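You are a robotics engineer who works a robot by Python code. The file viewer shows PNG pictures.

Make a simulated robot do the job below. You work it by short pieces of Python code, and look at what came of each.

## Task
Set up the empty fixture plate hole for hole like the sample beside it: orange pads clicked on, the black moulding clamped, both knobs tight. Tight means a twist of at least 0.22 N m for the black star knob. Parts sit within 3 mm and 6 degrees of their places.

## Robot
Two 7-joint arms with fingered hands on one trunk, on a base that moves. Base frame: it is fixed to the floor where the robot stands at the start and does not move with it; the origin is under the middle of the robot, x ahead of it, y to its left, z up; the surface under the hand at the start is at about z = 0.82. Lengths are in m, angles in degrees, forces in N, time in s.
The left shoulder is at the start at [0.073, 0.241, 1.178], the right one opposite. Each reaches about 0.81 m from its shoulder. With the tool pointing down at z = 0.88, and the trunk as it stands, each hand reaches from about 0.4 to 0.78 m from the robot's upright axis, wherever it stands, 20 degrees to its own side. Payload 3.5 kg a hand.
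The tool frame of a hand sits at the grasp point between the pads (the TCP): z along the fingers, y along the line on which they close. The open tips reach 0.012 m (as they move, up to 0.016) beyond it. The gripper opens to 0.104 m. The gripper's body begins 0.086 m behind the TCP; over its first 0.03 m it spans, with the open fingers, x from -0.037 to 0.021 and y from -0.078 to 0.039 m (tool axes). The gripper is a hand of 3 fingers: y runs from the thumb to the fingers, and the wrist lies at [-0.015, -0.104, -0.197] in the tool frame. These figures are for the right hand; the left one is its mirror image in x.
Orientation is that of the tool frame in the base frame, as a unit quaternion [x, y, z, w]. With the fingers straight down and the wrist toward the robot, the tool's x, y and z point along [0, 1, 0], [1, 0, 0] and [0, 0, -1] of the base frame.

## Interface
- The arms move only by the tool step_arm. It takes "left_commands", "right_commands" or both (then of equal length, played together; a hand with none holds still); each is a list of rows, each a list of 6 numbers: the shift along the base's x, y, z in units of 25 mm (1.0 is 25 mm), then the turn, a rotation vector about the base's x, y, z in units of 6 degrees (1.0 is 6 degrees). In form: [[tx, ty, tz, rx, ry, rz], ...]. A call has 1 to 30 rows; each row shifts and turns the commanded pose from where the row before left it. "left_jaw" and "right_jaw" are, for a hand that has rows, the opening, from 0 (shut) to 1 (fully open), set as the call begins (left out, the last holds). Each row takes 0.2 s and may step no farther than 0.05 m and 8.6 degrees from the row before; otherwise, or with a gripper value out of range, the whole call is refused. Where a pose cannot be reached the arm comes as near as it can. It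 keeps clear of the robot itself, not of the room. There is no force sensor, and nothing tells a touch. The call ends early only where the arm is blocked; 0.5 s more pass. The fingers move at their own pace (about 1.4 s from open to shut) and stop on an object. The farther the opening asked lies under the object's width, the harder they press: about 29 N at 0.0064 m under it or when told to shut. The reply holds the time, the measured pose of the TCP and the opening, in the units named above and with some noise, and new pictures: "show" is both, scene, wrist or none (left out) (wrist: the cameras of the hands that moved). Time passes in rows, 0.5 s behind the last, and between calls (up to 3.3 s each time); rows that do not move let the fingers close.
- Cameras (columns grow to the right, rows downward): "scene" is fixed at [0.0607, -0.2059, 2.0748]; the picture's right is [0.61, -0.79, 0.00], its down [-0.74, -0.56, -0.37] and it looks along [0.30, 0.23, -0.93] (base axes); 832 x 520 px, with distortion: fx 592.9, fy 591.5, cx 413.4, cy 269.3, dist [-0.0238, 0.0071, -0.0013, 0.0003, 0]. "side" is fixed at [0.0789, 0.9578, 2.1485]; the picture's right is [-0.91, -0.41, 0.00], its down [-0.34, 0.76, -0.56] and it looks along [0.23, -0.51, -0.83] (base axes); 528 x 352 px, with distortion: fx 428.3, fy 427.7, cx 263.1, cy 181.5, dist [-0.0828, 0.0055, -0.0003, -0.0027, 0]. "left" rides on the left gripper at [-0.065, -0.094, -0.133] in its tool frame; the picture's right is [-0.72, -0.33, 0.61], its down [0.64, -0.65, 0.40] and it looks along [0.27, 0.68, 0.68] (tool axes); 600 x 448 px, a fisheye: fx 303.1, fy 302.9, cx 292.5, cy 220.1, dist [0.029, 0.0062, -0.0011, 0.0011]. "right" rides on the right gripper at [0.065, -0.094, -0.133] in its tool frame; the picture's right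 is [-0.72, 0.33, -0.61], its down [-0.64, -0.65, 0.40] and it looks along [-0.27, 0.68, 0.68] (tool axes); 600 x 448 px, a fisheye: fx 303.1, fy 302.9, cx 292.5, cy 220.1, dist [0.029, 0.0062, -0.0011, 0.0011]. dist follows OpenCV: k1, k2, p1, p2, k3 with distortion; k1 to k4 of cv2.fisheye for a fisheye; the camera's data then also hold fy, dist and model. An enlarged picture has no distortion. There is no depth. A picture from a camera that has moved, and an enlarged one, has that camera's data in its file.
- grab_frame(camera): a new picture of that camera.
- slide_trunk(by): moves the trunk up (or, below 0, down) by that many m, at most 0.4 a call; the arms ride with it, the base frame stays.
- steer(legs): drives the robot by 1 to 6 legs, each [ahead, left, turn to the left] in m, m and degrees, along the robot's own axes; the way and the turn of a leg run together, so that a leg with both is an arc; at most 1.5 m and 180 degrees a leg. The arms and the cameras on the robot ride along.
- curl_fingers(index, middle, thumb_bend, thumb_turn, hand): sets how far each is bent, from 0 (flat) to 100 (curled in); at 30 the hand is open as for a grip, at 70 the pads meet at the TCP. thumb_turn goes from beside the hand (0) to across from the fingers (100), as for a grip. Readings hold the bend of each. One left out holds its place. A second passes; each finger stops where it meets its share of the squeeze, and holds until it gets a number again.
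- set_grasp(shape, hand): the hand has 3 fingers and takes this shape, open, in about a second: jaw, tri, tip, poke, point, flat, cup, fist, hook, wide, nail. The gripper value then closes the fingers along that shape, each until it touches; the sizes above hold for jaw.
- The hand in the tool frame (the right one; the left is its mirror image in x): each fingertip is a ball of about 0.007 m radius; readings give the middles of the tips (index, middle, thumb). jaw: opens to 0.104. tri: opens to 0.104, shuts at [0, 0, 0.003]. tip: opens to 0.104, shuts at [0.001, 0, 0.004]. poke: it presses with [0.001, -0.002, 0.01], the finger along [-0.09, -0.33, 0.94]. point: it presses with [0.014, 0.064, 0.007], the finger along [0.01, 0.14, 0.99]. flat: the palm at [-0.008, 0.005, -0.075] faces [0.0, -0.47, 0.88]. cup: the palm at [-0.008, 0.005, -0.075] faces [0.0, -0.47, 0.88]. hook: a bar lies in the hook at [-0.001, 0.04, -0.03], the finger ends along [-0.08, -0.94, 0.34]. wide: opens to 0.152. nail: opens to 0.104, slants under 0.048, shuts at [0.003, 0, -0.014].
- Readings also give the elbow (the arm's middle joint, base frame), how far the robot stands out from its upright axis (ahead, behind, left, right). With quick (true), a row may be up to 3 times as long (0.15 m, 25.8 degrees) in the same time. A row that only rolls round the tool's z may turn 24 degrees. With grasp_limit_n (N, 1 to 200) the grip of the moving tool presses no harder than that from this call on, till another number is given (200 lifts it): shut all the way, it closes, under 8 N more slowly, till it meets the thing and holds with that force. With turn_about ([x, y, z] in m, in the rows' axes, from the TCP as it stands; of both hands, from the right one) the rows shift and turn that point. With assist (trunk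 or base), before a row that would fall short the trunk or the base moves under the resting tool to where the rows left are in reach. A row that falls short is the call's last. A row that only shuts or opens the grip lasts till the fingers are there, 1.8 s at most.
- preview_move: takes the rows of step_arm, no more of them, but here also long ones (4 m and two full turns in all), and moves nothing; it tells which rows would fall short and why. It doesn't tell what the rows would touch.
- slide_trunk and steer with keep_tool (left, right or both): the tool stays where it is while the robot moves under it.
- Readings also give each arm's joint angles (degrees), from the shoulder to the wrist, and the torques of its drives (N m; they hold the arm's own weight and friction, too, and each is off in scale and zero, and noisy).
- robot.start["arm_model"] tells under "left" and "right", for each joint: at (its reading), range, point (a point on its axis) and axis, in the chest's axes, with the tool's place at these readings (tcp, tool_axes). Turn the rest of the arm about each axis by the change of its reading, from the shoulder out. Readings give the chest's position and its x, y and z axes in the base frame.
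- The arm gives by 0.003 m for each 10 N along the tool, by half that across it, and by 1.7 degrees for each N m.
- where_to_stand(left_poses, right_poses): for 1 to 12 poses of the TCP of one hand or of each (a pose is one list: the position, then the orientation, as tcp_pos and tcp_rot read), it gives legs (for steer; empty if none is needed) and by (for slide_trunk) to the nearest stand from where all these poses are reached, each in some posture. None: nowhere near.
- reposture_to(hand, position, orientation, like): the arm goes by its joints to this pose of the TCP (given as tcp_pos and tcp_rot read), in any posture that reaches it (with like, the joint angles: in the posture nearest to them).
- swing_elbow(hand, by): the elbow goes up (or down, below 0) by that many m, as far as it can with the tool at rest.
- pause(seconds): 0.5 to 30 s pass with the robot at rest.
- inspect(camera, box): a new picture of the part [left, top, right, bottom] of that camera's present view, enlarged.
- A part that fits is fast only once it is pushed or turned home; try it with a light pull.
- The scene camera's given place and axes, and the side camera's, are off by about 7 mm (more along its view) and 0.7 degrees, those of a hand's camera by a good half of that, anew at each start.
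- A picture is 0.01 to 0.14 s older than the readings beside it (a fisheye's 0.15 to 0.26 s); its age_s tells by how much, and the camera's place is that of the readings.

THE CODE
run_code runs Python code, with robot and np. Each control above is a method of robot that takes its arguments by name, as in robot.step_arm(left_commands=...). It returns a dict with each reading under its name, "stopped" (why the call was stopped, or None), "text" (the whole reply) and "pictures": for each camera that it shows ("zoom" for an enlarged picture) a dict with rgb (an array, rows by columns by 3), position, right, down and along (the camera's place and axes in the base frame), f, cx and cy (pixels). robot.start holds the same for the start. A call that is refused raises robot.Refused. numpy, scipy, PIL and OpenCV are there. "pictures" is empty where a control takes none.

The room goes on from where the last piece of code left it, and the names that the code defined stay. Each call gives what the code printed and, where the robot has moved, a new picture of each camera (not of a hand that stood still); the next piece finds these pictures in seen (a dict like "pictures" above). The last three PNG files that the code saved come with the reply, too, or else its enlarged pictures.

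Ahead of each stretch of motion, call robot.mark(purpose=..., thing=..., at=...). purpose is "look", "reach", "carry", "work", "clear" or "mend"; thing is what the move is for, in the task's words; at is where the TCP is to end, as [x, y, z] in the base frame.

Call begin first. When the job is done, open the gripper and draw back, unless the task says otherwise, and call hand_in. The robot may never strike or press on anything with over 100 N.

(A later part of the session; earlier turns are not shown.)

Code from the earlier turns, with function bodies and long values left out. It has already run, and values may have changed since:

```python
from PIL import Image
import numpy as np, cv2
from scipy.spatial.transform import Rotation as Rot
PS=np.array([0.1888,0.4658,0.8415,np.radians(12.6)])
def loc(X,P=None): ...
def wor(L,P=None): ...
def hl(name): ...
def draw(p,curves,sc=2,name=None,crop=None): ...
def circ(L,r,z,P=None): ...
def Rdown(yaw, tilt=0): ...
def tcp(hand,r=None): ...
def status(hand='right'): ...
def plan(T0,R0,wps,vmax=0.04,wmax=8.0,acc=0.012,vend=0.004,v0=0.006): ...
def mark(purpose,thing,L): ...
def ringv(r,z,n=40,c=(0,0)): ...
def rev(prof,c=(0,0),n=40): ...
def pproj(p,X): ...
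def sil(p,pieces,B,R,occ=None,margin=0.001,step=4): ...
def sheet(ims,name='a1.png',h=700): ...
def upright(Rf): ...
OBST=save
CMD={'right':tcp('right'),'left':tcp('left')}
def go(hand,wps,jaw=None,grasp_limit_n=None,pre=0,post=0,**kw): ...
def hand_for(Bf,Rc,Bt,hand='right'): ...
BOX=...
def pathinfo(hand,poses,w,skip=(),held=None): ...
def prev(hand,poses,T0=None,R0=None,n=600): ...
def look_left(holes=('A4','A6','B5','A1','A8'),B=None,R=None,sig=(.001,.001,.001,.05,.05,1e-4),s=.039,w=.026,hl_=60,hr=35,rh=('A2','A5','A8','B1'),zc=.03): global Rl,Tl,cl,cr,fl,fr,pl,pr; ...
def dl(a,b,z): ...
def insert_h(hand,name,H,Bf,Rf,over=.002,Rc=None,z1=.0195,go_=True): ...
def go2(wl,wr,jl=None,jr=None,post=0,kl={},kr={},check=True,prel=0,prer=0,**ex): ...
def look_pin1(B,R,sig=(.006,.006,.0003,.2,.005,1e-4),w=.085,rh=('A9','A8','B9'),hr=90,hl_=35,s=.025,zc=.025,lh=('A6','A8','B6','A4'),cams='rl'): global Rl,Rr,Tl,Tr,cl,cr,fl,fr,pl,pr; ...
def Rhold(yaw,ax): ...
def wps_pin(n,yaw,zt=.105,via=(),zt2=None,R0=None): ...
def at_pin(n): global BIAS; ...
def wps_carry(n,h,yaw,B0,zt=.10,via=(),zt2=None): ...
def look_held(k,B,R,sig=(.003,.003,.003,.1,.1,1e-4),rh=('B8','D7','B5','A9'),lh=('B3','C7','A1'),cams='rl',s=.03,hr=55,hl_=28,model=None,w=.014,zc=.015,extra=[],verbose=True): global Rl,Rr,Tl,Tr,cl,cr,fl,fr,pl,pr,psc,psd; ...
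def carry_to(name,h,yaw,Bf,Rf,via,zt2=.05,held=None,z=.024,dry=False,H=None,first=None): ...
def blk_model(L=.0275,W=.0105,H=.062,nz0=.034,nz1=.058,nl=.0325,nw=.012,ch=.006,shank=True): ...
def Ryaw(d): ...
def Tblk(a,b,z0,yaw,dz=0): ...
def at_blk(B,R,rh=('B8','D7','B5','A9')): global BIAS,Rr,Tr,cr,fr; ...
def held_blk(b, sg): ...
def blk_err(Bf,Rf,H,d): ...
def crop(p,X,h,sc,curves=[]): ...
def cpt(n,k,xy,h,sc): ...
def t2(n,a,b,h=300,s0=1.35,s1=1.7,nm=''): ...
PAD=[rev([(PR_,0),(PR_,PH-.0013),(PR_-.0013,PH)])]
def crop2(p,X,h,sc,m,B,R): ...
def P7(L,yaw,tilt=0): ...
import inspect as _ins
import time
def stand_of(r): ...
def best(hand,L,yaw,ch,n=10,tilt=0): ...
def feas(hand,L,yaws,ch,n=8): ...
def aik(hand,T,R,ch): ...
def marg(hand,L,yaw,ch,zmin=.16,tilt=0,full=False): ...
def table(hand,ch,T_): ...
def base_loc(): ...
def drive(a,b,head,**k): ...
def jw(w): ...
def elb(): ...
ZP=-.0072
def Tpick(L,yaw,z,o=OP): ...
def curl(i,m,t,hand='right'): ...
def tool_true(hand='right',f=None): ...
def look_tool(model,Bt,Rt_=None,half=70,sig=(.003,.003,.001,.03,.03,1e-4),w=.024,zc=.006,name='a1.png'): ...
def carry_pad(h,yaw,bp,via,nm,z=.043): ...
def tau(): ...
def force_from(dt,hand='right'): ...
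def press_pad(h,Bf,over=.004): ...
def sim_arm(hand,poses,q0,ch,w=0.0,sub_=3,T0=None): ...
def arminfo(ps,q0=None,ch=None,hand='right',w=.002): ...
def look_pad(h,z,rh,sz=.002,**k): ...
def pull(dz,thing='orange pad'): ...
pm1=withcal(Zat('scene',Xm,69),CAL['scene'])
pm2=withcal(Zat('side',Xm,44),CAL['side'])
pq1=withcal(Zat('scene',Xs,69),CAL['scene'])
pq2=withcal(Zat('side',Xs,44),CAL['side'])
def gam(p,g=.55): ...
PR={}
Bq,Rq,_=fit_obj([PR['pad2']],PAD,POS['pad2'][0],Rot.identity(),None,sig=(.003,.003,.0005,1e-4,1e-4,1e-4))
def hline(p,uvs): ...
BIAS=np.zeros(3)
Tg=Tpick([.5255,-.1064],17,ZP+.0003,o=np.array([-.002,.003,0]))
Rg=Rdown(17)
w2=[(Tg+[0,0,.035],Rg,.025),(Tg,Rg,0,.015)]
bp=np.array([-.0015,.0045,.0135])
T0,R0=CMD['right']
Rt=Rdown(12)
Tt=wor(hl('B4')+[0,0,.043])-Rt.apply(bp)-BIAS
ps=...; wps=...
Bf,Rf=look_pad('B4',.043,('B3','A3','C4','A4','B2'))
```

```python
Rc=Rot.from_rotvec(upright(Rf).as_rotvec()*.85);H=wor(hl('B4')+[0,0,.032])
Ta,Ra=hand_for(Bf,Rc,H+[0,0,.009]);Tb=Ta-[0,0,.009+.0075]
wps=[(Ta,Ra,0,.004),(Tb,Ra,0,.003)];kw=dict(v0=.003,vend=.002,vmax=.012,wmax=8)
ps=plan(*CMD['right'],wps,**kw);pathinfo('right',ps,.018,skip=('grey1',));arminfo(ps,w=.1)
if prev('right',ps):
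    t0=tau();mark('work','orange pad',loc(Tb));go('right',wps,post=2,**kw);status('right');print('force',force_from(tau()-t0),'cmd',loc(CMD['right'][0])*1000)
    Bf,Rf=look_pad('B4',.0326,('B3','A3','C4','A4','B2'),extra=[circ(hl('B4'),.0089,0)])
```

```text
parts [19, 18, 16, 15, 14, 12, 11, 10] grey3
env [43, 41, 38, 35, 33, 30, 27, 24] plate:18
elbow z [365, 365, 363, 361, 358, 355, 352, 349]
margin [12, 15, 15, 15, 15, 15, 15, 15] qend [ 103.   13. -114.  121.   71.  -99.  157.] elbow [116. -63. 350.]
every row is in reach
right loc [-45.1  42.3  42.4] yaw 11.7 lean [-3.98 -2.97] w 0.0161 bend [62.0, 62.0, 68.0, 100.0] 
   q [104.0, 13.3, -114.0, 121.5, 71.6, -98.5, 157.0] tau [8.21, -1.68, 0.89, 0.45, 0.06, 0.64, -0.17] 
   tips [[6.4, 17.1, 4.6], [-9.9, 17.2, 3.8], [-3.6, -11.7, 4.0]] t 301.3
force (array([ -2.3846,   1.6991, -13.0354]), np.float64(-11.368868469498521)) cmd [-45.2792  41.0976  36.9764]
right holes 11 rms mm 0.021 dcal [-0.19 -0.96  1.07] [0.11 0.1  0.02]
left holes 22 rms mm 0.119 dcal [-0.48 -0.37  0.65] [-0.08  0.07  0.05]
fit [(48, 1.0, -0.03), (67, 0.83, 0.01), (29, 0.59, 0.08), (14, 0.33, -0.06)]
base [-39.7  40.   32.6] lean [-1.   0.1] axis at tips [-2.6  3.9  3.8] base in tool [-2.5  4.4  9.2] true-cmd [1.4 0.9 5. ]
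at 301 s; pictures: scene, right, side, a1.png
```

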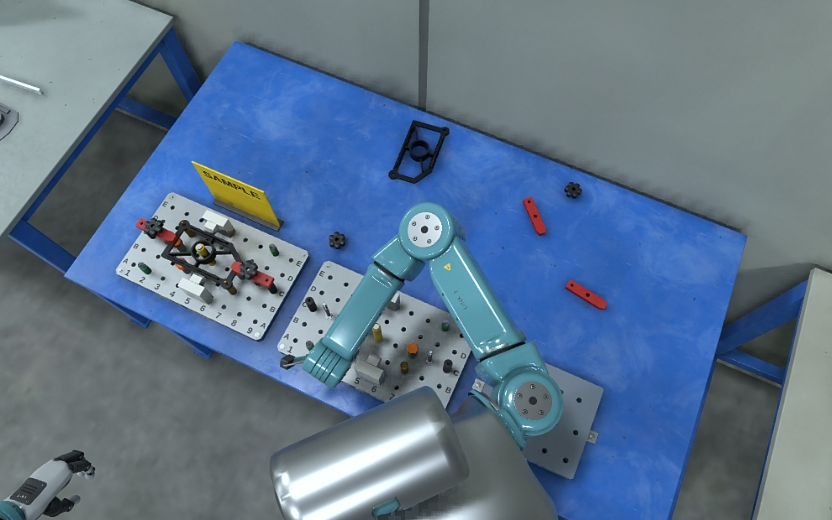

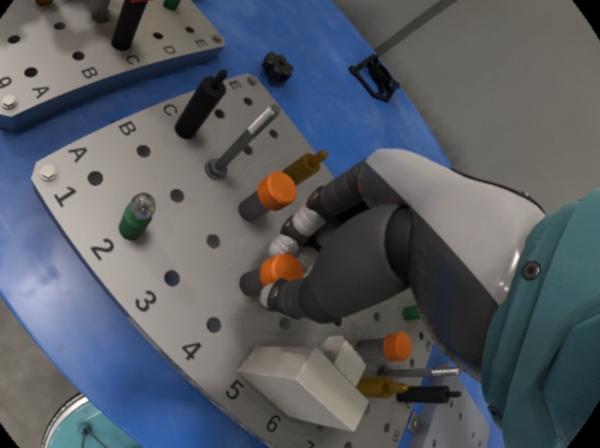

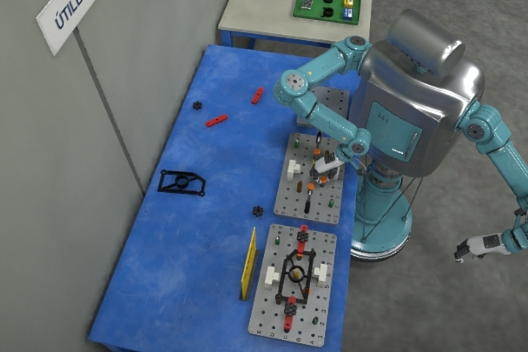

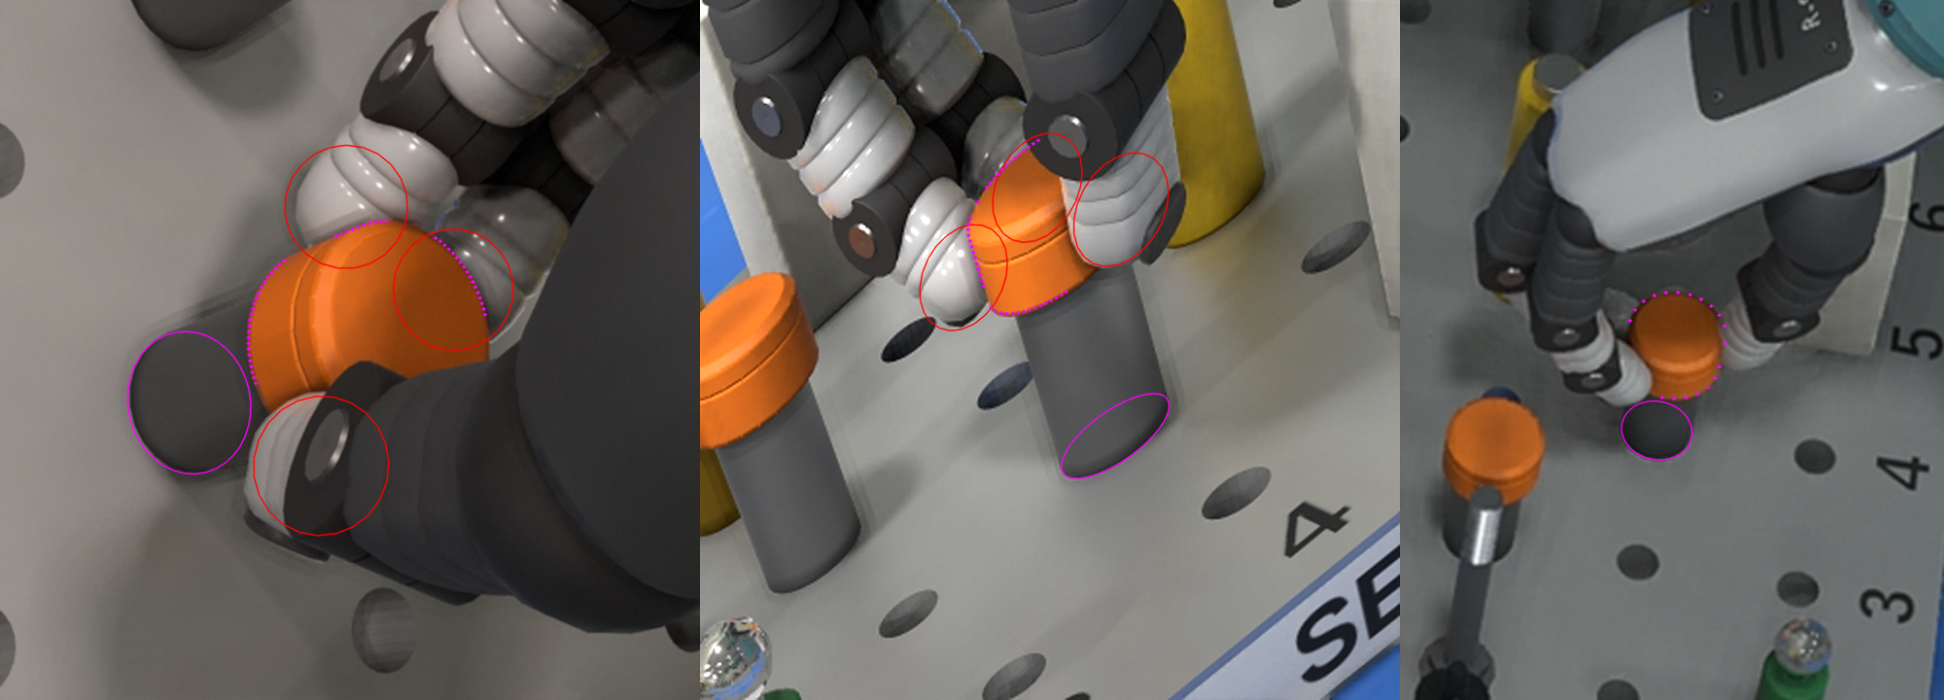

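```python
pull(.0115)
Bf,Rf=look_pad('B4',.0355,('B3','A3','C4','A4','B2'),extra=[circ(hl('B4'),.0089,0)])
```

```text
right loc [-44.4  41.7  48.3] yaw 11.9 lean [-4.22 -3.22] w 0.0163 bend [62.0, 61.0, 69.0, 100.0] 
   q [104.6, 13.7, -113.2, 122.0, 72.5, -98.9, 156.7] tau [11.71, -0.2, 3.04, 0.53, -0.24, -0.54, -0.19] 
   tips [[6.4, 17.1, 4.6], [-9.9, 17.2, 3.8], [-3.6, -11.7, 4.0]] t 302.4
right holes 11 rms mm 0.024 dcal [ 0.28 -1.14  1.14] [ 0.08  0.11 -0.01]
left holes 22 rms mm 0.067 dcal [-0.61 -0.41  0.74] [-0.07  0.1   0.04]
fit [(47, 1.0, -0.03), (61, 0.84, -0.01), (25, 0.48, 0.16), (16, 0.27, -0.26)]
base [-39.7  39.8  36.8] lean [-0.3 -0.4] axis at tips [-2.6  4.1  3.8] base in tool [-2.3  4.7 10.7] true-cmd [ 1.3  0.6 -0.7]
at 302 s; pictures: scene, right, side, a1.png
```

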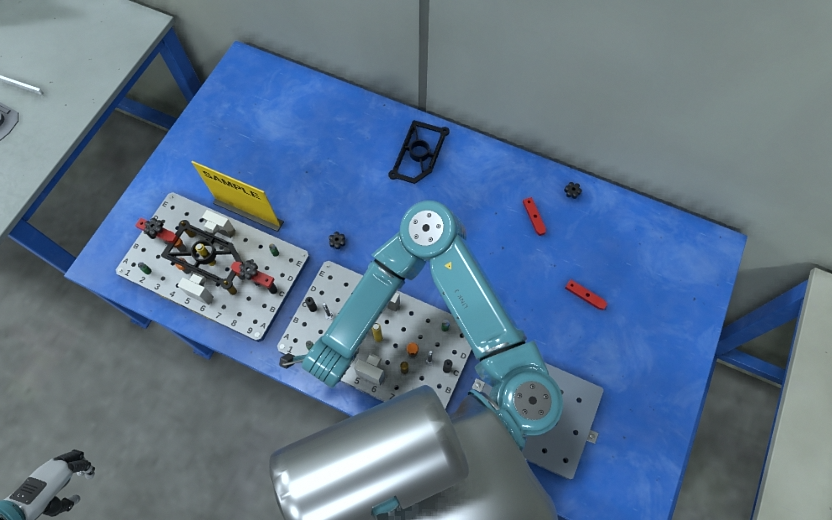

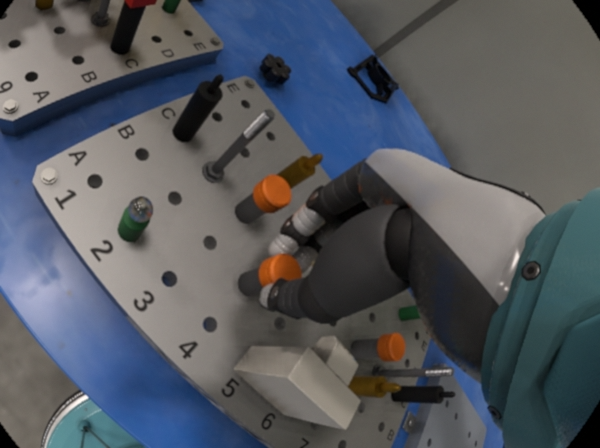

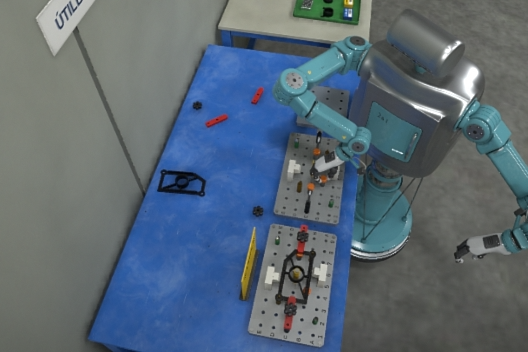

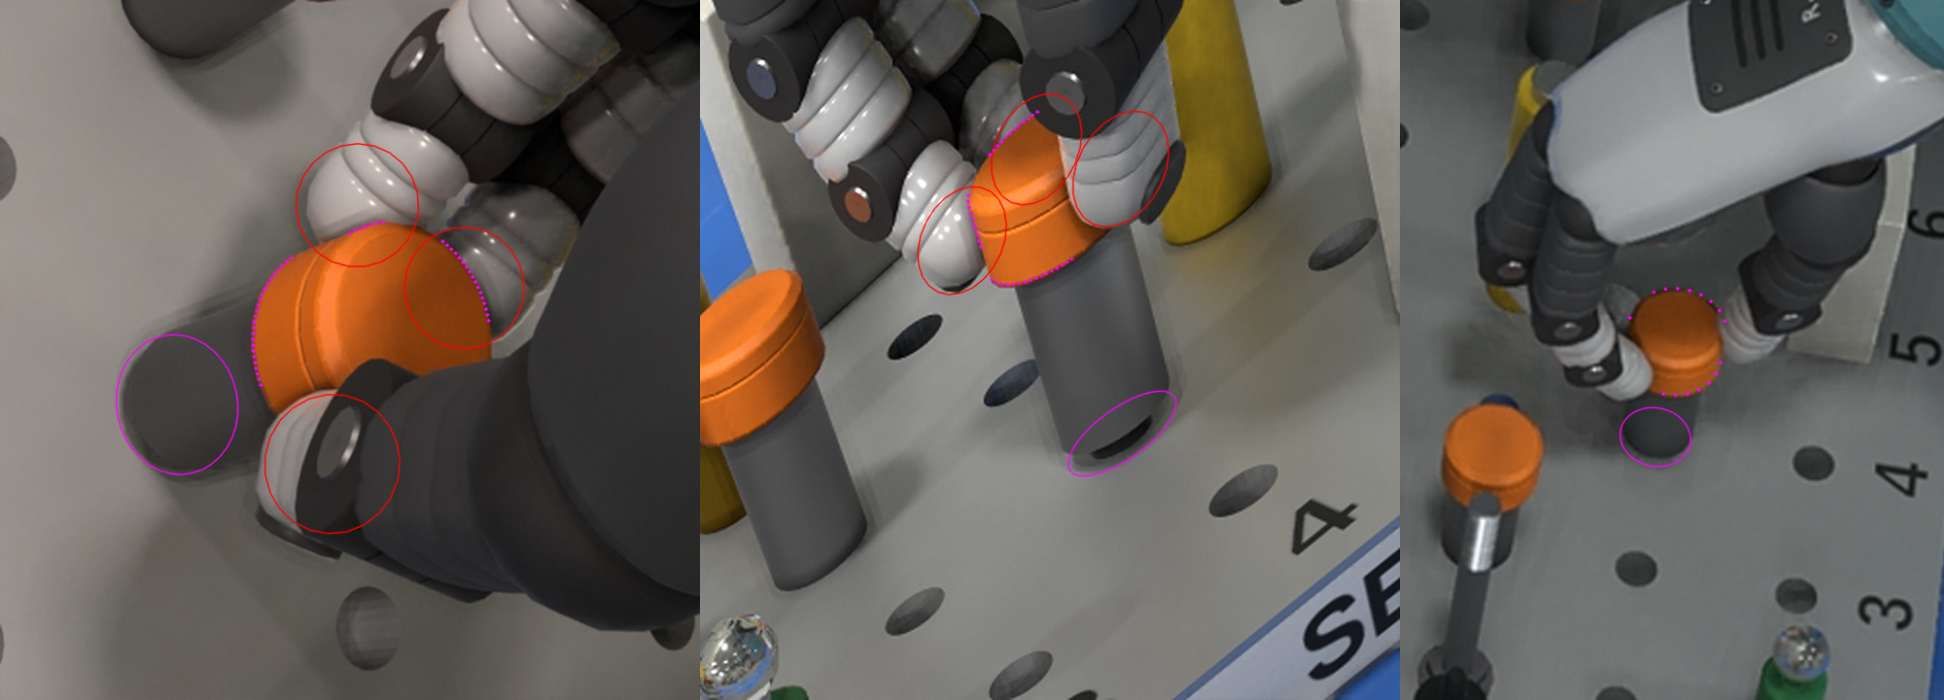

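```python
def prism(poly,z0,z1): return np.array([[x,y,z] for x,y in poly for z in(z0,z1)],float)
def segbox(p,q,w,z0,z1,ext=0):
    p=np.array(p,float);q=np.array(q,float);u=(q-p)/np.linalg.norm(q-p);n=np.array([-u[1],u[0]])*w/2;p=p-u*ext;q=q+u*ext
    return [p+n,q+n,q-n,p-n],z0,z1
def mould_parts(ft=.006,rt=.016,st=.012,ringh=.024,cy=-.050,cx=.006,fw=.012,lug=.012,rr=.024):
    S=[segbox((-.04,-.08),(-.04,.08),fw,0,ft,.004),segbox((-.04,.08),(.04,.08),fw,0,ft,.004),segbox((.04,.08),(.04,cy),fw,0,ft,.002),segbox((.04,cy),(cx,-.08),fw,0,ft,.002),segbox((cx,-.08),(-.04,-.08),fw,0,ft,.002),
       segbox((-.04,-.062),(-.04,.07),.003,ft,rt),segbox((.04,-.044),(.04,.062),.003,ft,rt),
       segbox((.023,0),(.039,0),.004,0,st),segbox((-.023,0),(-.039,0),.004,0,st),segbox((-.0105,.021),(-.036,.072),.004,0,st),segbox((.008,-.022),(.021,-.060),.004,0,st)]
    C=[((.04,.08),lug,0,ft),((-.04,-.08),lug,0,ft),((0,0),rr,0,ringh)]
    return S,C
def wire(S,C,B,R,top=True):
    cv=[]
    for poly,z0,z1 in S: cv.append(B+R.apply([[x,y,z1] for x,y in poly]))
    for c,r,z0,z1 in C:
        cv.append((B+R.apply(ringv(r,z1,40,c)),(0,255,255)))
        if r>.02: cv.append((B+R.apply(ringv(r,z0,40,c)),(0,255,0)))
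        else: cv.append((B+R.apply(ringv(.0045,z1,40,c)),(0,255,255)))
    return cv
S,C=mould_parts();Bm=wor([.4705,.1198,-.02]);Rm=Ryaw(-84.1);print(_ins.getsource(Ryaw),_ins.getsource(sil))
def g_(p): q=dict(p);q['rgb']=gam(p);return q
i1=draw(g_(pm1),wire(S,C,Bm,Rm),2.2)[120:1080,440:1400];i2=draw(g_(pm2),wire(S,C,Bm,Rm),3.4)[200:1000,400:1500]
sheet([i1,i2],'a1.png',h=860)
i3=draw(g_(PR['mould']),wire(S,C,Bm,Rm),4)[1600:2250,680:2150];Image.fromarray(i3).save('a2.png')
```

```text
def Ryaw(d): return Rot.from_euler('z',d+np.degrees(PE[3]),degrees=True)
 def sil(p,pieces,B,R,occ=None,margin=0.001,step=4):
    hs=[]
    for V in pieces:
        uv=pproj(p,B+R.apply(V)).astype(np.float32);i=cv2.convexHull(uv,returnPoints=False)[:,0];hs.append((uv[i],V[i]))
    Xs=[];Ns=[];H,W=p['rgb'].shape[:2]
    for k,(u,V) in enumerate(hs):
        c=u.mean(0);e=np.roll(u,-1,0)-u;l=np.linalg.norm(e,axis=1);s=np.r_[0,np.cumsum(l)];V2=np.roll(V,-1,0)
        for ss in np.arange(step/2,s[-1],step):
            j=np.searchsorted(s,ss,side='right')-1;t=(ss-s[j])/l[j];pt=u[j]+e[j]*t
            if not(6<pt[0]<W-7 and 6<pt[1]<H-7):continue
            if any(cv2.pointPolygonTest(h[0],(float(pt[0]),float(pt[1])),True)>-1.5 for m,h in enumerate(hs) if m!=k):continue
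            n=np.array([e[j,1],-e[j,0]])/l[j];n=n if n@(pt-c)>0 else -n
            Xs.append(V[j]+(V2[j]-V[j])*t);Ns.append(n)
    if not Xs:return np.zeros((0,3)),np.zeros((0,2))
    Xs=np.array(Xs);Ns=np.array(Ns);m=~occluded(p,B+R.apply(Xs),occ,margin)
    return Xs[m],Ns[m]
at 302 s; pictures: a2.png
```

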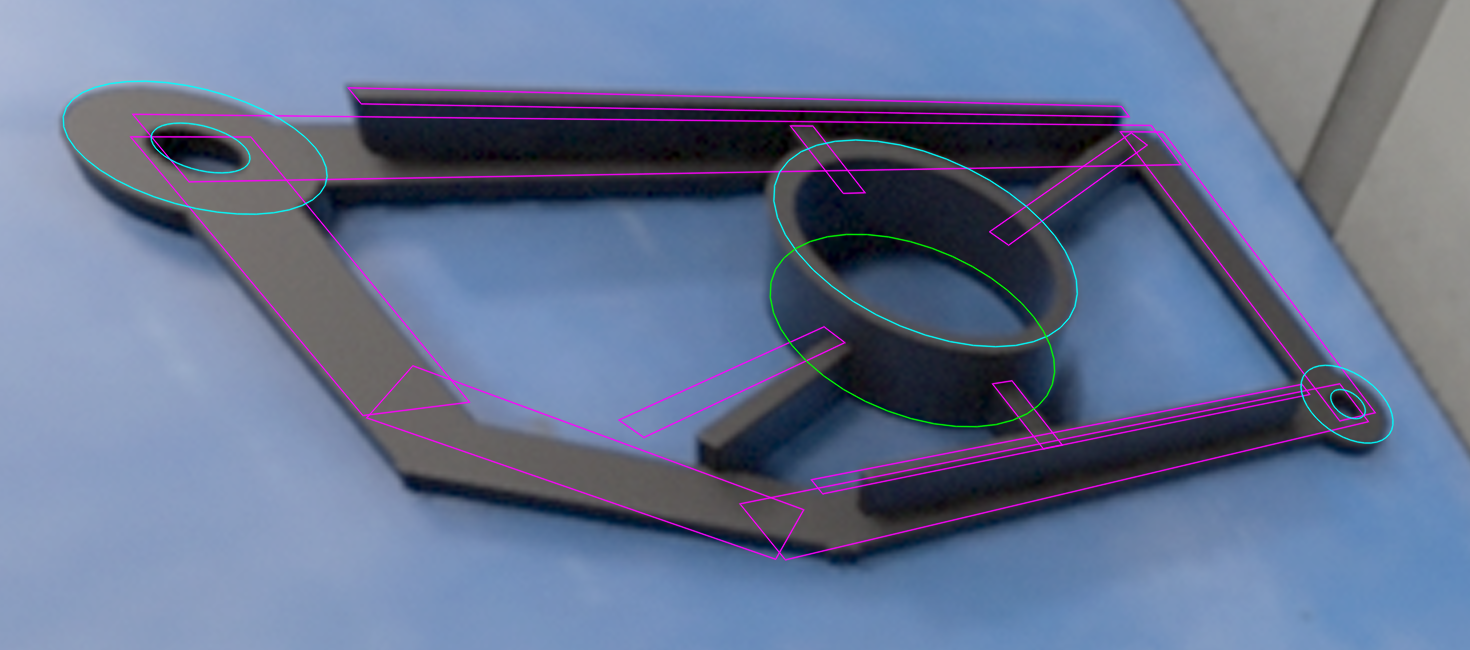

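```python
MP=dict(ft=.0065,rt=.016,st=.012,rh=.024,rr=.024,ri=.020,cy=-.040,cx=.012,fw=.012,lug=.012,rw=.003,sw=.004,r1a=-.062,r1b=.07,r2a=-.035,r2b=.062,s1x=-.036,s1y=.072,s2x=.028,s2y=-.056,hr=.0045)
def mould_pieces(P,hollow=True):
    g=lambda k:P[k];ft,fw=g('ft'),g('fw');cy,cx=g('cy'),g('cx');h=fw/2
    S=[segbox((-.04,-.07),(-.04,.08+h*.8),fw,0,ft),segbox((-.04-h*.8,.08),(.03,.08),fw,0,ft),segbox((.04,.07),(.04,cy-h*.5),fw,0,ft),segbox((.04,cy),(cx,-.08),fw,0,ft,h*.6),segbox((cx+h*.5,-.08),(-.03,-.08),fw,0,ft),
       segbox((-.04,g('r1a')),(-.04,g('r1b')),g('rw'),0,g('rt')),segbox((.04,g('r2a')),(.04,g('r2b')),g('rw'),0,g('rt')),
       segbox((.022,0),(.039,0),g('sw'),0,g('st')),segbox((-.022,0),(-.039,0),g('sw'),0,g('st'))]
    for k in('s1','s2'):
        e=np.array([g(k+'x'),g(k+'y')]);S.append(segbox(e/np.linalg.norm(e)*.022,e,g('sw'),0,g('st')))
    V=[prism(*s) for s in S]
    for c,ro,ri,z,n in(((0,0),g('rr'),g('ri'),g('rh'),24),((.04,.08),g('lug'),g('hr'),ft,12),((-.04,-.08),g('lug'),g('hr'),ft,12)):
        if not hollow: V.append(rev([(ro,0),(ro,z)],c));continue
        for i in range(n):
            t=np.array([0,.5,1])*2*np.pi/n+i*2*np.pi/n
            V.append(prism([(c[0]+ro*np.cos(x),c[1]+ro*np.sin(x)) for x in t]+[(c[0]+ri*np.cos(x),c[1]+ri*np.sin(x)) for x in t[[2,0]]],0,z))
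    return V
def render(p,V,B,R,box,ss=4,off=(0,0)):
    x0,y0,x1,y1=box;m=np.zeros(((y1-y0)*ss,(x1-x0)*ss),np.uint8);uv=(pproj(p,B+R.apply(np.concatenate(V)))+off-[x0,y0]+.5)*ss-.5;i=0
    for v in V:
        cv2.fillConvexPoly(m,cv2.convexHull(np.int32(uv[i:i+len(v)]*16)),255,cv2.LINE_8,4);i+=len(v)
    return cv2.GaussianBlur(cv2.resize(m,(x1-x0,y1-y0),interpolation=cv2.INTER_AREA).astype(np.float32)/255,(0,0),1.0)
views=[]
for p in(pm1,pm2,PR['mould']):
    uv=pproj(p,Bm+Rm.apply(np.concatenate(mould_pieces(MP))));b=[int(uv[:,0].min()-8),int(uv[:,1].min()-8),int(uv[:,0].max()+8),int(uv[:,1].max()+8)]
    im=p['rgb'][b[1]:b[3],b[0]:b[2]].astype(float);bl=im[...,2];bg=np.percentile(bl,80);fg=np.percentile(bl,12)
    m=np.clip((bg*.72-bl)/(bg*.72-fg-(bg-fg)*.22),0,1);views.append((p,b,cv2.GaussianBlur(m.astype(np.float32),(0,0),.6)))
keys=list(MP)
def res(x):
    P=dict(zip(keys,x[:len(keys)]/1000));V=mould_pieces(P);y=x[len(keys):];R=Ryaw(-84.1+y[0]);o=[]
    for k,(p,b,m) in enumerate(views): o.append((render(p,V,Bm,R,b,off=y[1+2*k:3+2*k])-m).ravel())
    return np.concatenate(o)
x=np.r_[[MP[k]*1000 for k in keys],np.zeros(7)];t=time.time()
for it in range(12):
    r0=res(x);h=.5 if it<7 else .3;J=np.stack([(res(x+np.eye(len(x))[i]*h)-res(x-np.eye(len(x))[i]*h))/(2*h) for i in range(len(x))],1)
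    x=x-np.clip(np.linalg.solve(J.T@J+.05*np.eye(len(x)),J.T@r0),-2.5,2.5)
print(time.time()-t,(r0**2).sum(),{k:round(v,1) for k,v in zip(keys,x)},x[len(keys):].round(2))
MPf=dict(zip(keys,x[:len(keys)]/1000));r0=res(x);i=0;ims=[]
for p,b,m in views:
    d=r0[i:i+m.size].reshape(m.shape);i+=m.size;ims.append(np.uint8(np.clip(np.dstack([128+127*d,128-60*m,128-127*d]),0,255)))
sheet(ims,'a3.png',h=450)
```

```text
4.8688108921051025 5459.5176 {'ft': np.float64(2.9), 'rt': np.float64(16.2), 'st': np.float64(9.3), 'rh': np.float64(20.2), 'rr': np.float64(26.2), 'ri': np.float64(14.6), 'cy': np.float64(-39.8), 'cx': np.float64(13.9), 'fw': np.float64(13.8), 'lug': np.float64(12.7), 'rw': np.float64(3.5), 'sw': np.float64(10.8), 'r1a': np.float64(-62.0), 'r1b': np.float64(68.0), 'r2a': np.float64(-36.3), 'r2b': np.float64(61.3), 's1x': np.float64(-41.2), 's1y': np.float64(77.1), 's2x': np.float64(32.4), 's2y': np.float64(-56.5), 'hr': np.float64(1.8)} [ 0.08  2.46 -2.   -0.14 -1.6   0.36  0.33]
at 302 s; pictures: none, as the robot has not moved
```

```python
def sheet(ims,name='a1.png',h=700):
    h=int(min(h,1980/sum(i.shape[1]/i.shape[0] for i in ims)))
    Image.fromarray(np.hstack([cv2.resize(i,(int(i.shape[1]*h/i.shape[0]),h),interpolation=cv2.INTER_AREA) for i in ims])).save(name)
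def mould_parts(ft=.007,rt=.017,st=.012,ringh=.024,cy=-.040,cx=.013,fw=.012,lug=.012,rr=.024):
    S=[segbox((-.04,-.08),(-.04,.08),fw,0,ft,.004),segbox((-.04,.08),(.04,.08),fw,0,ft,.004),segbox((.04,.08),(.04,cy),fw,0,ft,.004),segbox((.04,cy),(cx,-.08),fw,0,ft,.004),segbox((cx,-.08),(-.04,-.08),fw,0,ft,.004),
       segbox((-.04,-.062),(-.04,.07),.003,ft,rt),segbox((.04,-.036),(.04,.062),.003,ft,rt),
       segbox((.023,0),(.039,0),.004,0,st),segbox((-.023,0),(-.039,0),.004,0,st),segbox((-.0105,.021),(-.036,.072),.004,0,st),segbox((.0105,-.021),(.0265,-.053),.004,0,st)]
    C=[((.04,.08),lug,0,ft),((-.04,-.08),lug,0,ft),((0,0),rr,0,ringh)]
    return S,C
S,C=mould_parts();Bm=wor([.4705,.1198,-.02])
i1=draw(g_(pm1),wire(S,C,Bm,Rm),2.2)[120:1080,440:1400];i2=draw(g_(pm2),wire(S,C,Bm,Rm),3.4)[200:1000,400:1500]
sheet([i1,i2],'a1.png',h=860)
Bs=wor([0,0,.0455],PS)
i1=draw(g_(pq1),wire(S,C,Bs,Ryaw(0)),2.2)[50:1100,300:1500];i2=draw(g_(pq2),wire(S,C,Bs,Ryaw(0)),3.4)[:,400:1400]
sheet([i1,i2],'a2.png',h=960)
```

```text
at 302 s; pictures: a1.png, a2.png
```

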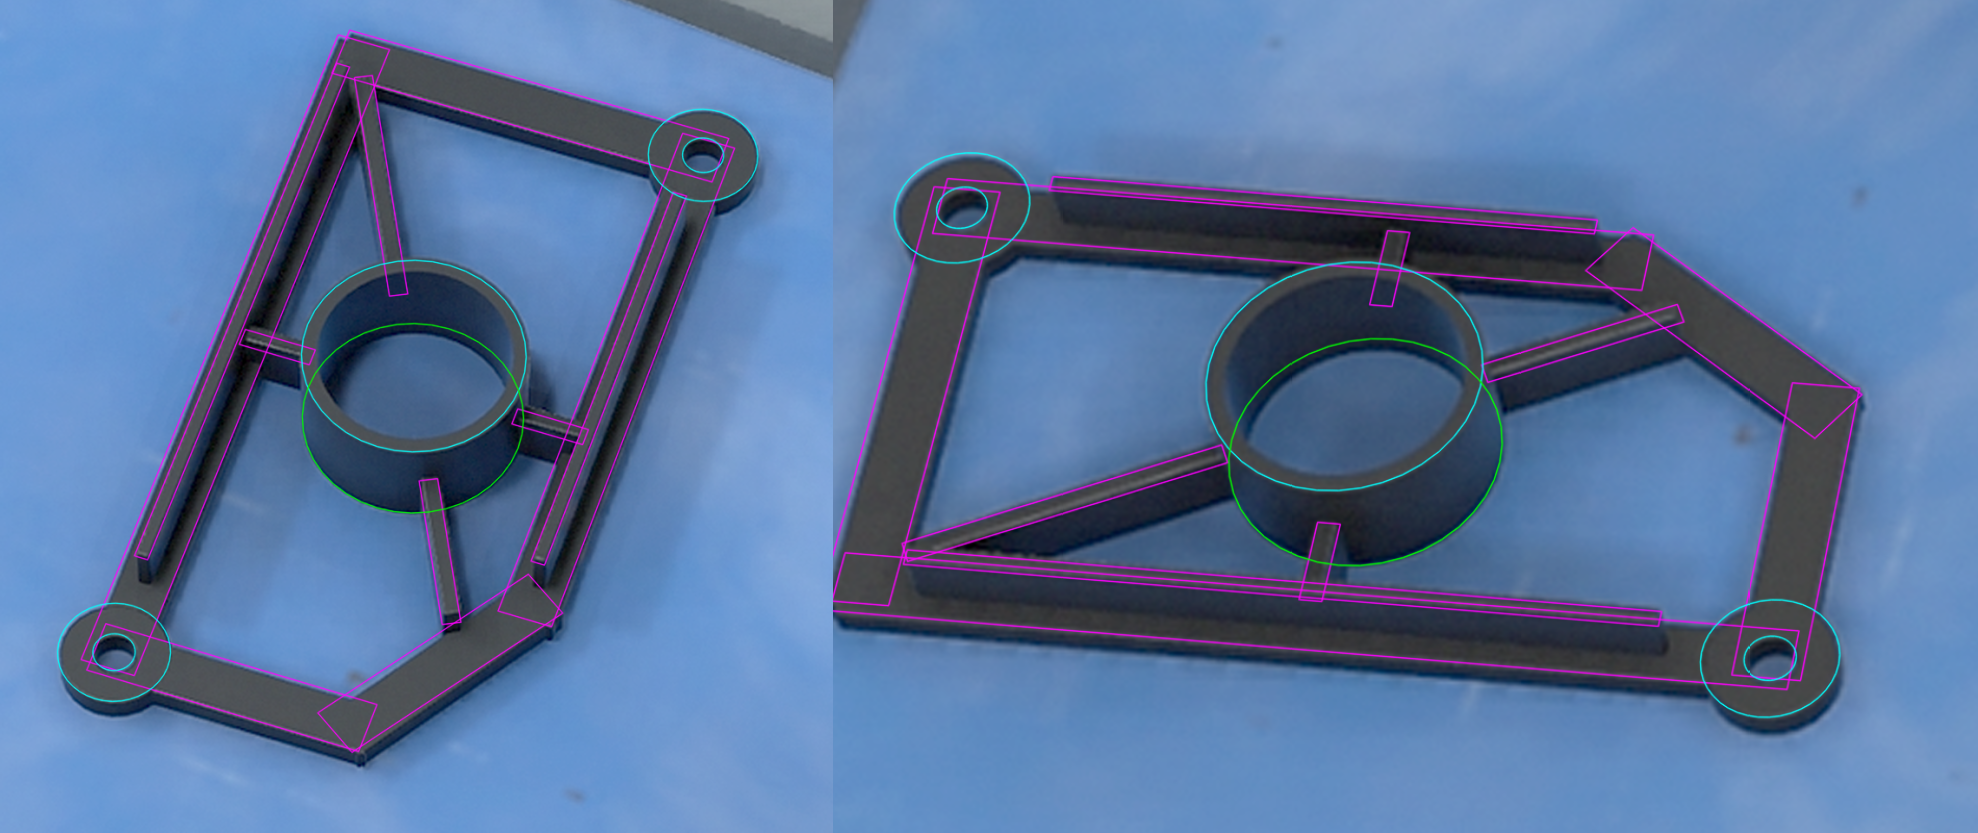

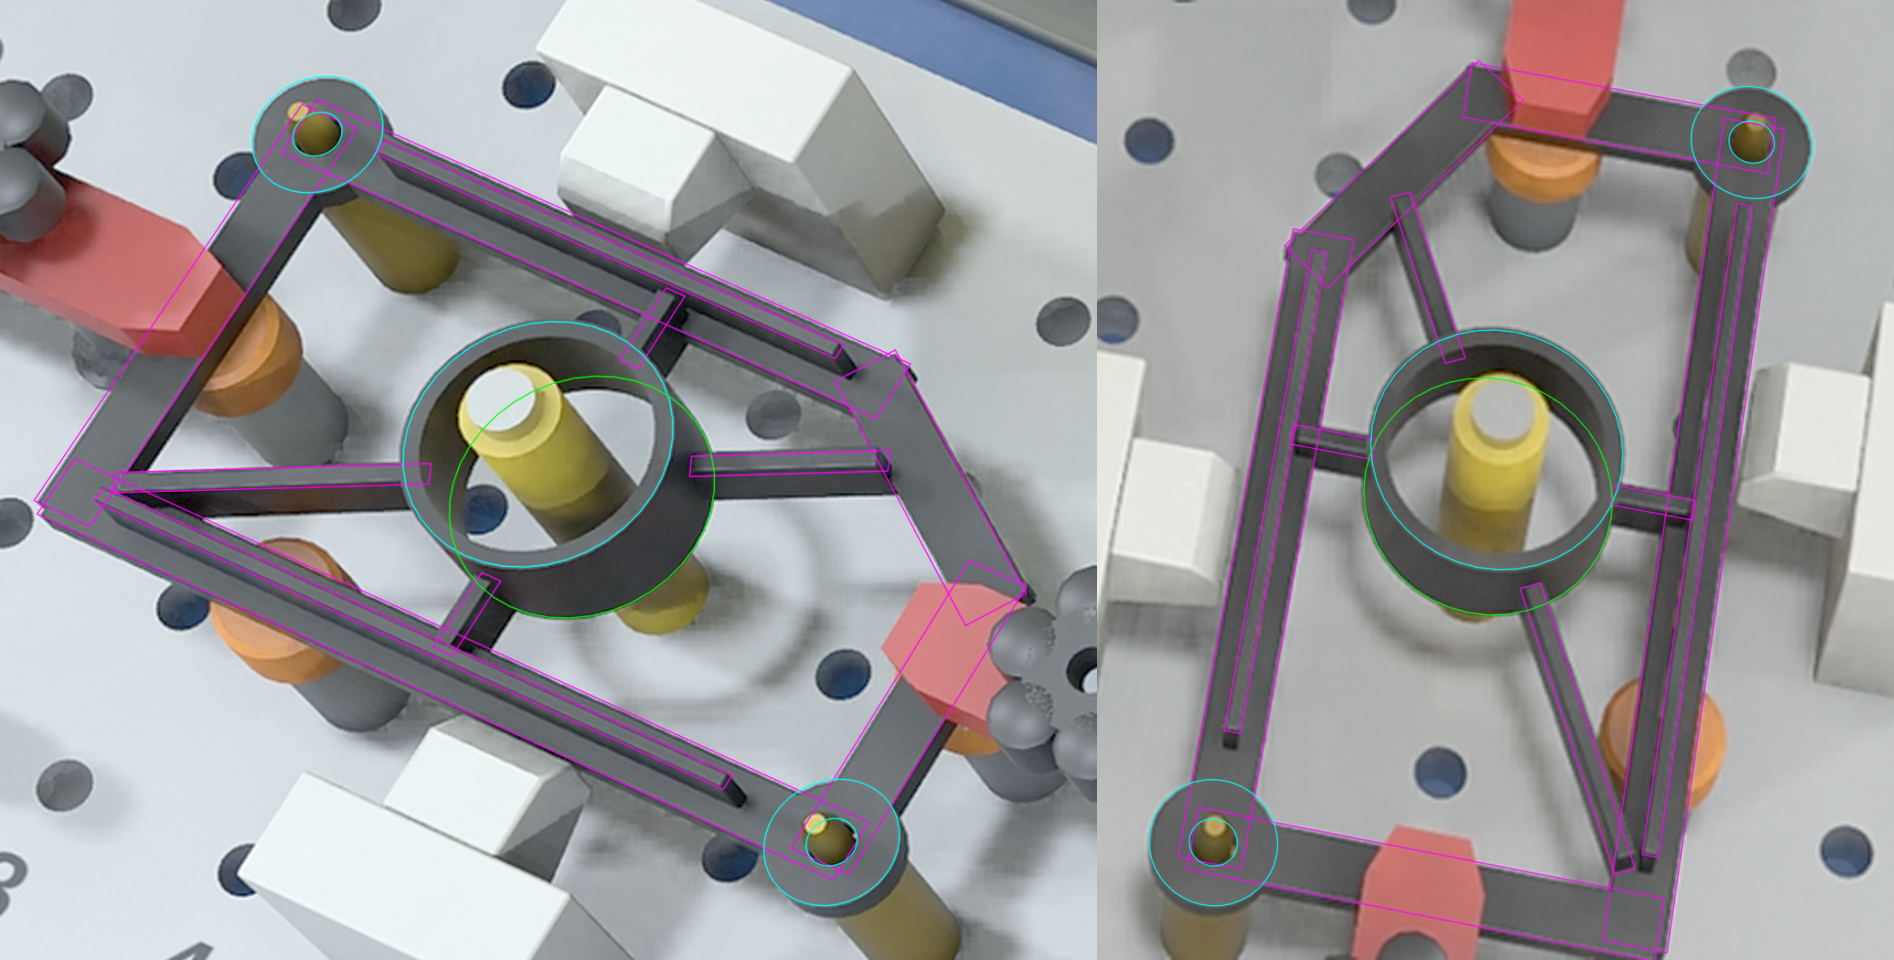

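```python
OBST['grey1']=[('cyl',-.04,.04,.012,.0455)]
S,C=mould_parts(ft=.006,rt=.016,cx=.014,cy=-.0405);MOULD=[prism(*s) for s in S]+[rev([(r,z0),(r,z1)],c) for c,r,z0,z1 in C]
T0,R0=CMD['right'];Td=T0-[0,0,.0075]
w1=[(Td+[0,0,.05],R0,.015),(Td+dl(.02,.005,.08),R0,0)];k1=dict(vend=.02)
w2=[(wor([.15,.08,.125]),Rdown(8),.08),(wor([.42,.105,.075]),Rdown(-4),0)];k2=dict(v0=.02,vmax=.046,wmax=8.4)
p1_=plan(Td,R0,w1,**k1);p2_=plan(*p1_[-1],w2,**k2);pathinfo('right',[(Td,R0)]+p1_,.036);pathinfo('right',p2_,.06);q=arminfo(p1_+p2_,w=.1)
if prev('right',p1_+p2_):
    mark('work','orange pad',loc(Td));go('right',[(Td,R0,0,.004)],post=1,v0=.004,vend=.003)
    mark('clear','orange pad',loc(w1[-1][0]));go('right',w1,jaw=jw(.036),pre=2,**k1)
    mark('reach','black moulding',[.4705,.1198,-.001]);go('right',w2,jaw=jw(.063),**k2);status('right');print(elb())
    drive(-.319,-.135,60,keep_tool='right');status('right');print(elb())
```

```text
parts [1, 1, 16, 24, 37] grey1
env [28, 38, 59, 88, 108] plate:18
parts [47, 47, 53, 53, 59, 84, 118, 153, 191, 224, 245, 256, 262] yellow
env [107, 109, 110, 112, 109, 113, 116, 108, 101, 93, 88, 85, 83] table:36
elbow z [361, 377, 400, 419, 423, 424, 420, 412, 401, 388, 375, 363, 350, 338, 328, 320, 315]
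margin [15, 15, 15, 16, 17, 18, 20, 21, 22, 24, 27, 30, 33, 36, 39, 41, 42] qend [ 94.  35. -98.  44.  58. -72.  82.] elbow [ 189. -149.  315.]
every row is in reach
right loc [420.7 105.   73.3] yaw -4.0 lean [-0.37 -0.27] w 0.0616 bend [46.0, 46.0, 47.0, 100.0] 
   q [100.4, 33.1, -114.9, 43.1, 71.1, -67.0, 83.5] tau [15.91, -1.55, 2.06, -0.8, -0.65, 0.1, -0.09] 
   tips [[5.3, 38.4, 3.8], [-10.4, 37.7, 3.9], [-0.5, -39.4, 2.8]] t 309.1
[ 183. -141.  337.]
leg [0.09  0.052 0.067]
base (-315, -139, np.float64(59.7)) clock: 311.9 | left_tcp_pos: [-0.3002, 0.361, 1.0112] | left_tcp_rot: [0.558, 0.83, -0.002, 0.0] | left_gripper_width: 0.0265 | left_shape: jaw | left_bend: [59.0, 59.0, 60.0, 100.0] | left_fingertips: [[-0.0062,
right loc [420.  104.2  74.9] yaw -4.0 lean [-0.09 -0.07] w 0.0616 bend [46.0, 46.0, 47.0, 100.0] 
   q [111.7, 55.9, -123.7, 77.0, 63.3, -68.2, 95.0] tau [11.92, -4.01, 3.22, -0.53, -0.54, -0.08, -0.2] 
   tips [[5.3, 38.4, 3.8], [-10.4, 37.7, 3.9], [-0.5, -39.4, 2.8]] t 311.9
[ 226. -152.  362.]
at 312 s; pictures: scene, right, left, side
```

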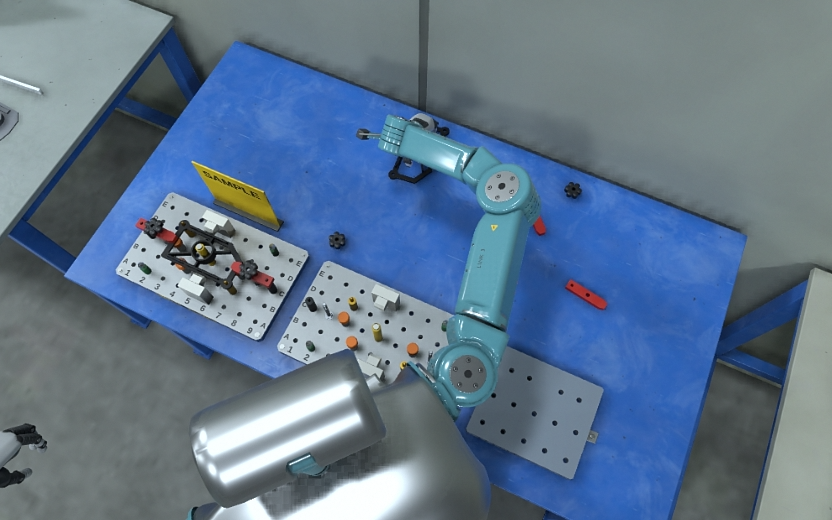

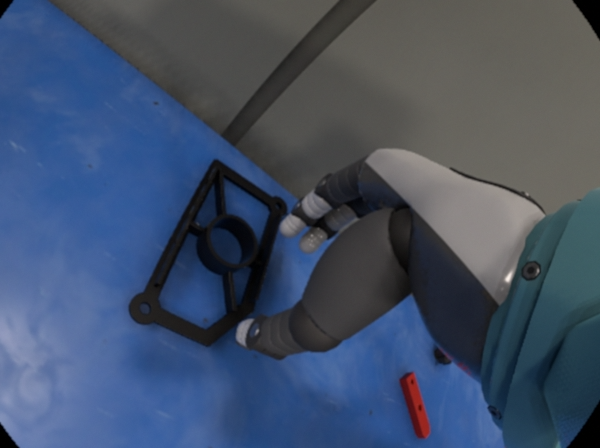

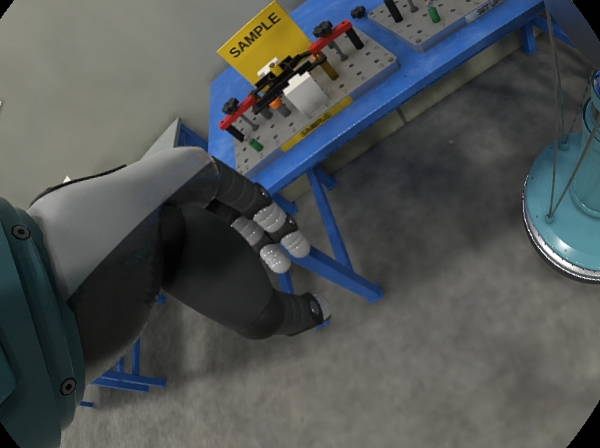

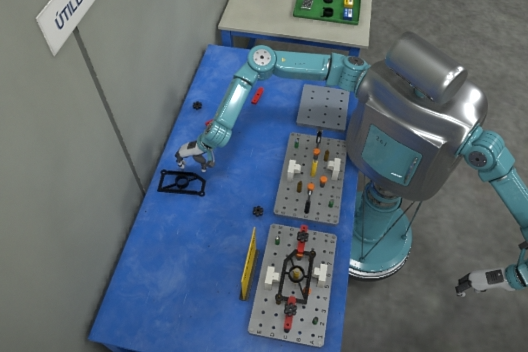

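```python
T,R=tcp('right');bm,Bf,Rf=look_tool(MOULD,R.inv().apply(Bm-T),Rm,half=105,sig=(.003,.003,.001,1e-4,1e-4,.02),w=.062,zc=.005,name='a2.png')
ym=np.degrees((Rf*Ryaw(0).inv()).as_rotvec()[2]);print('moulding yaw',ym)
Bm2=Bf.copy();Rm2=Rf
T0,R0=CMD['right'];yg=ym+78;Rg=Rdown(yg);Lm=loc(Bm2);Tg=Tpick(Lm,yg,-.02+.0145+.0038,o=np.array([-.002,.0025,0]))
w2=[(Tg+[0,0,.04],Rg,.02),(Tg,Rg,0,.015)];ps=plan(T0,R0,w2);pathinfo('right',ps,.062);arminfo(ps)
if prev('right',ps) and np.linalg.norm(Bm2-Bm)<.004:
    mark('reach','black moulding',loc(Tg));go('right',w2,post=2,grasp_limit_n=14);status('right');print(elb())
    T,R=tcp('right');bm,Bf,Rf=look_tool(MOULD,R.inv().apply(Bm2-T),Rm2,half=130,sig=(.003,.003,.001,1e-4,1e-4,.02),w=.062,zc=.005)
```

```text
fit [(871, 0.56, 0.08)]
in tool [19.5 48.3 95.4] lean [-0.1  0.8] at [468.4 120.8 -21. ]
moulding yaw -84.10886681534973
parts [264, 269, 275, 270, 264, 260] blkE
env [77, 65, 47, 28, 15, 6] table:36
elbow z [359, 350, 333, 320, 312, 307]
margin [23, 24, 25, 25, 25, 26] qend [  95.   43. -121.   48.   70.  -55.   88.] elbow [209. -88. 307.]
every row is in reach
right loc [465.6 121.6  -0.6] yaw -6.3 lean [-0.09 -0.07] w 0.0616 bend [46.0, 46.0, 47.0, 100.0] 
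   q [94.7, 43.6, -119.5, 47.7, 69.2, -55.9, 87.5] tau [13.66, -0.95, 1.58, -1.25, -0.53, 0.11, -0.1] 
   tips [[5.3, 38.4, 3.8], [-10.4, 37.7, 3.9], [-0.5, -39.4, 2.8]] t 313.7
[207. -88. 307.]
fit [(771, 0.67, 0.06)]
in tool [-2.   3.5 18.9] lean [-0.7  0.7] at [469.6 120.1 -20.6]
at 314 s; pictures: scene, right, side, a2.png, a1.png
```

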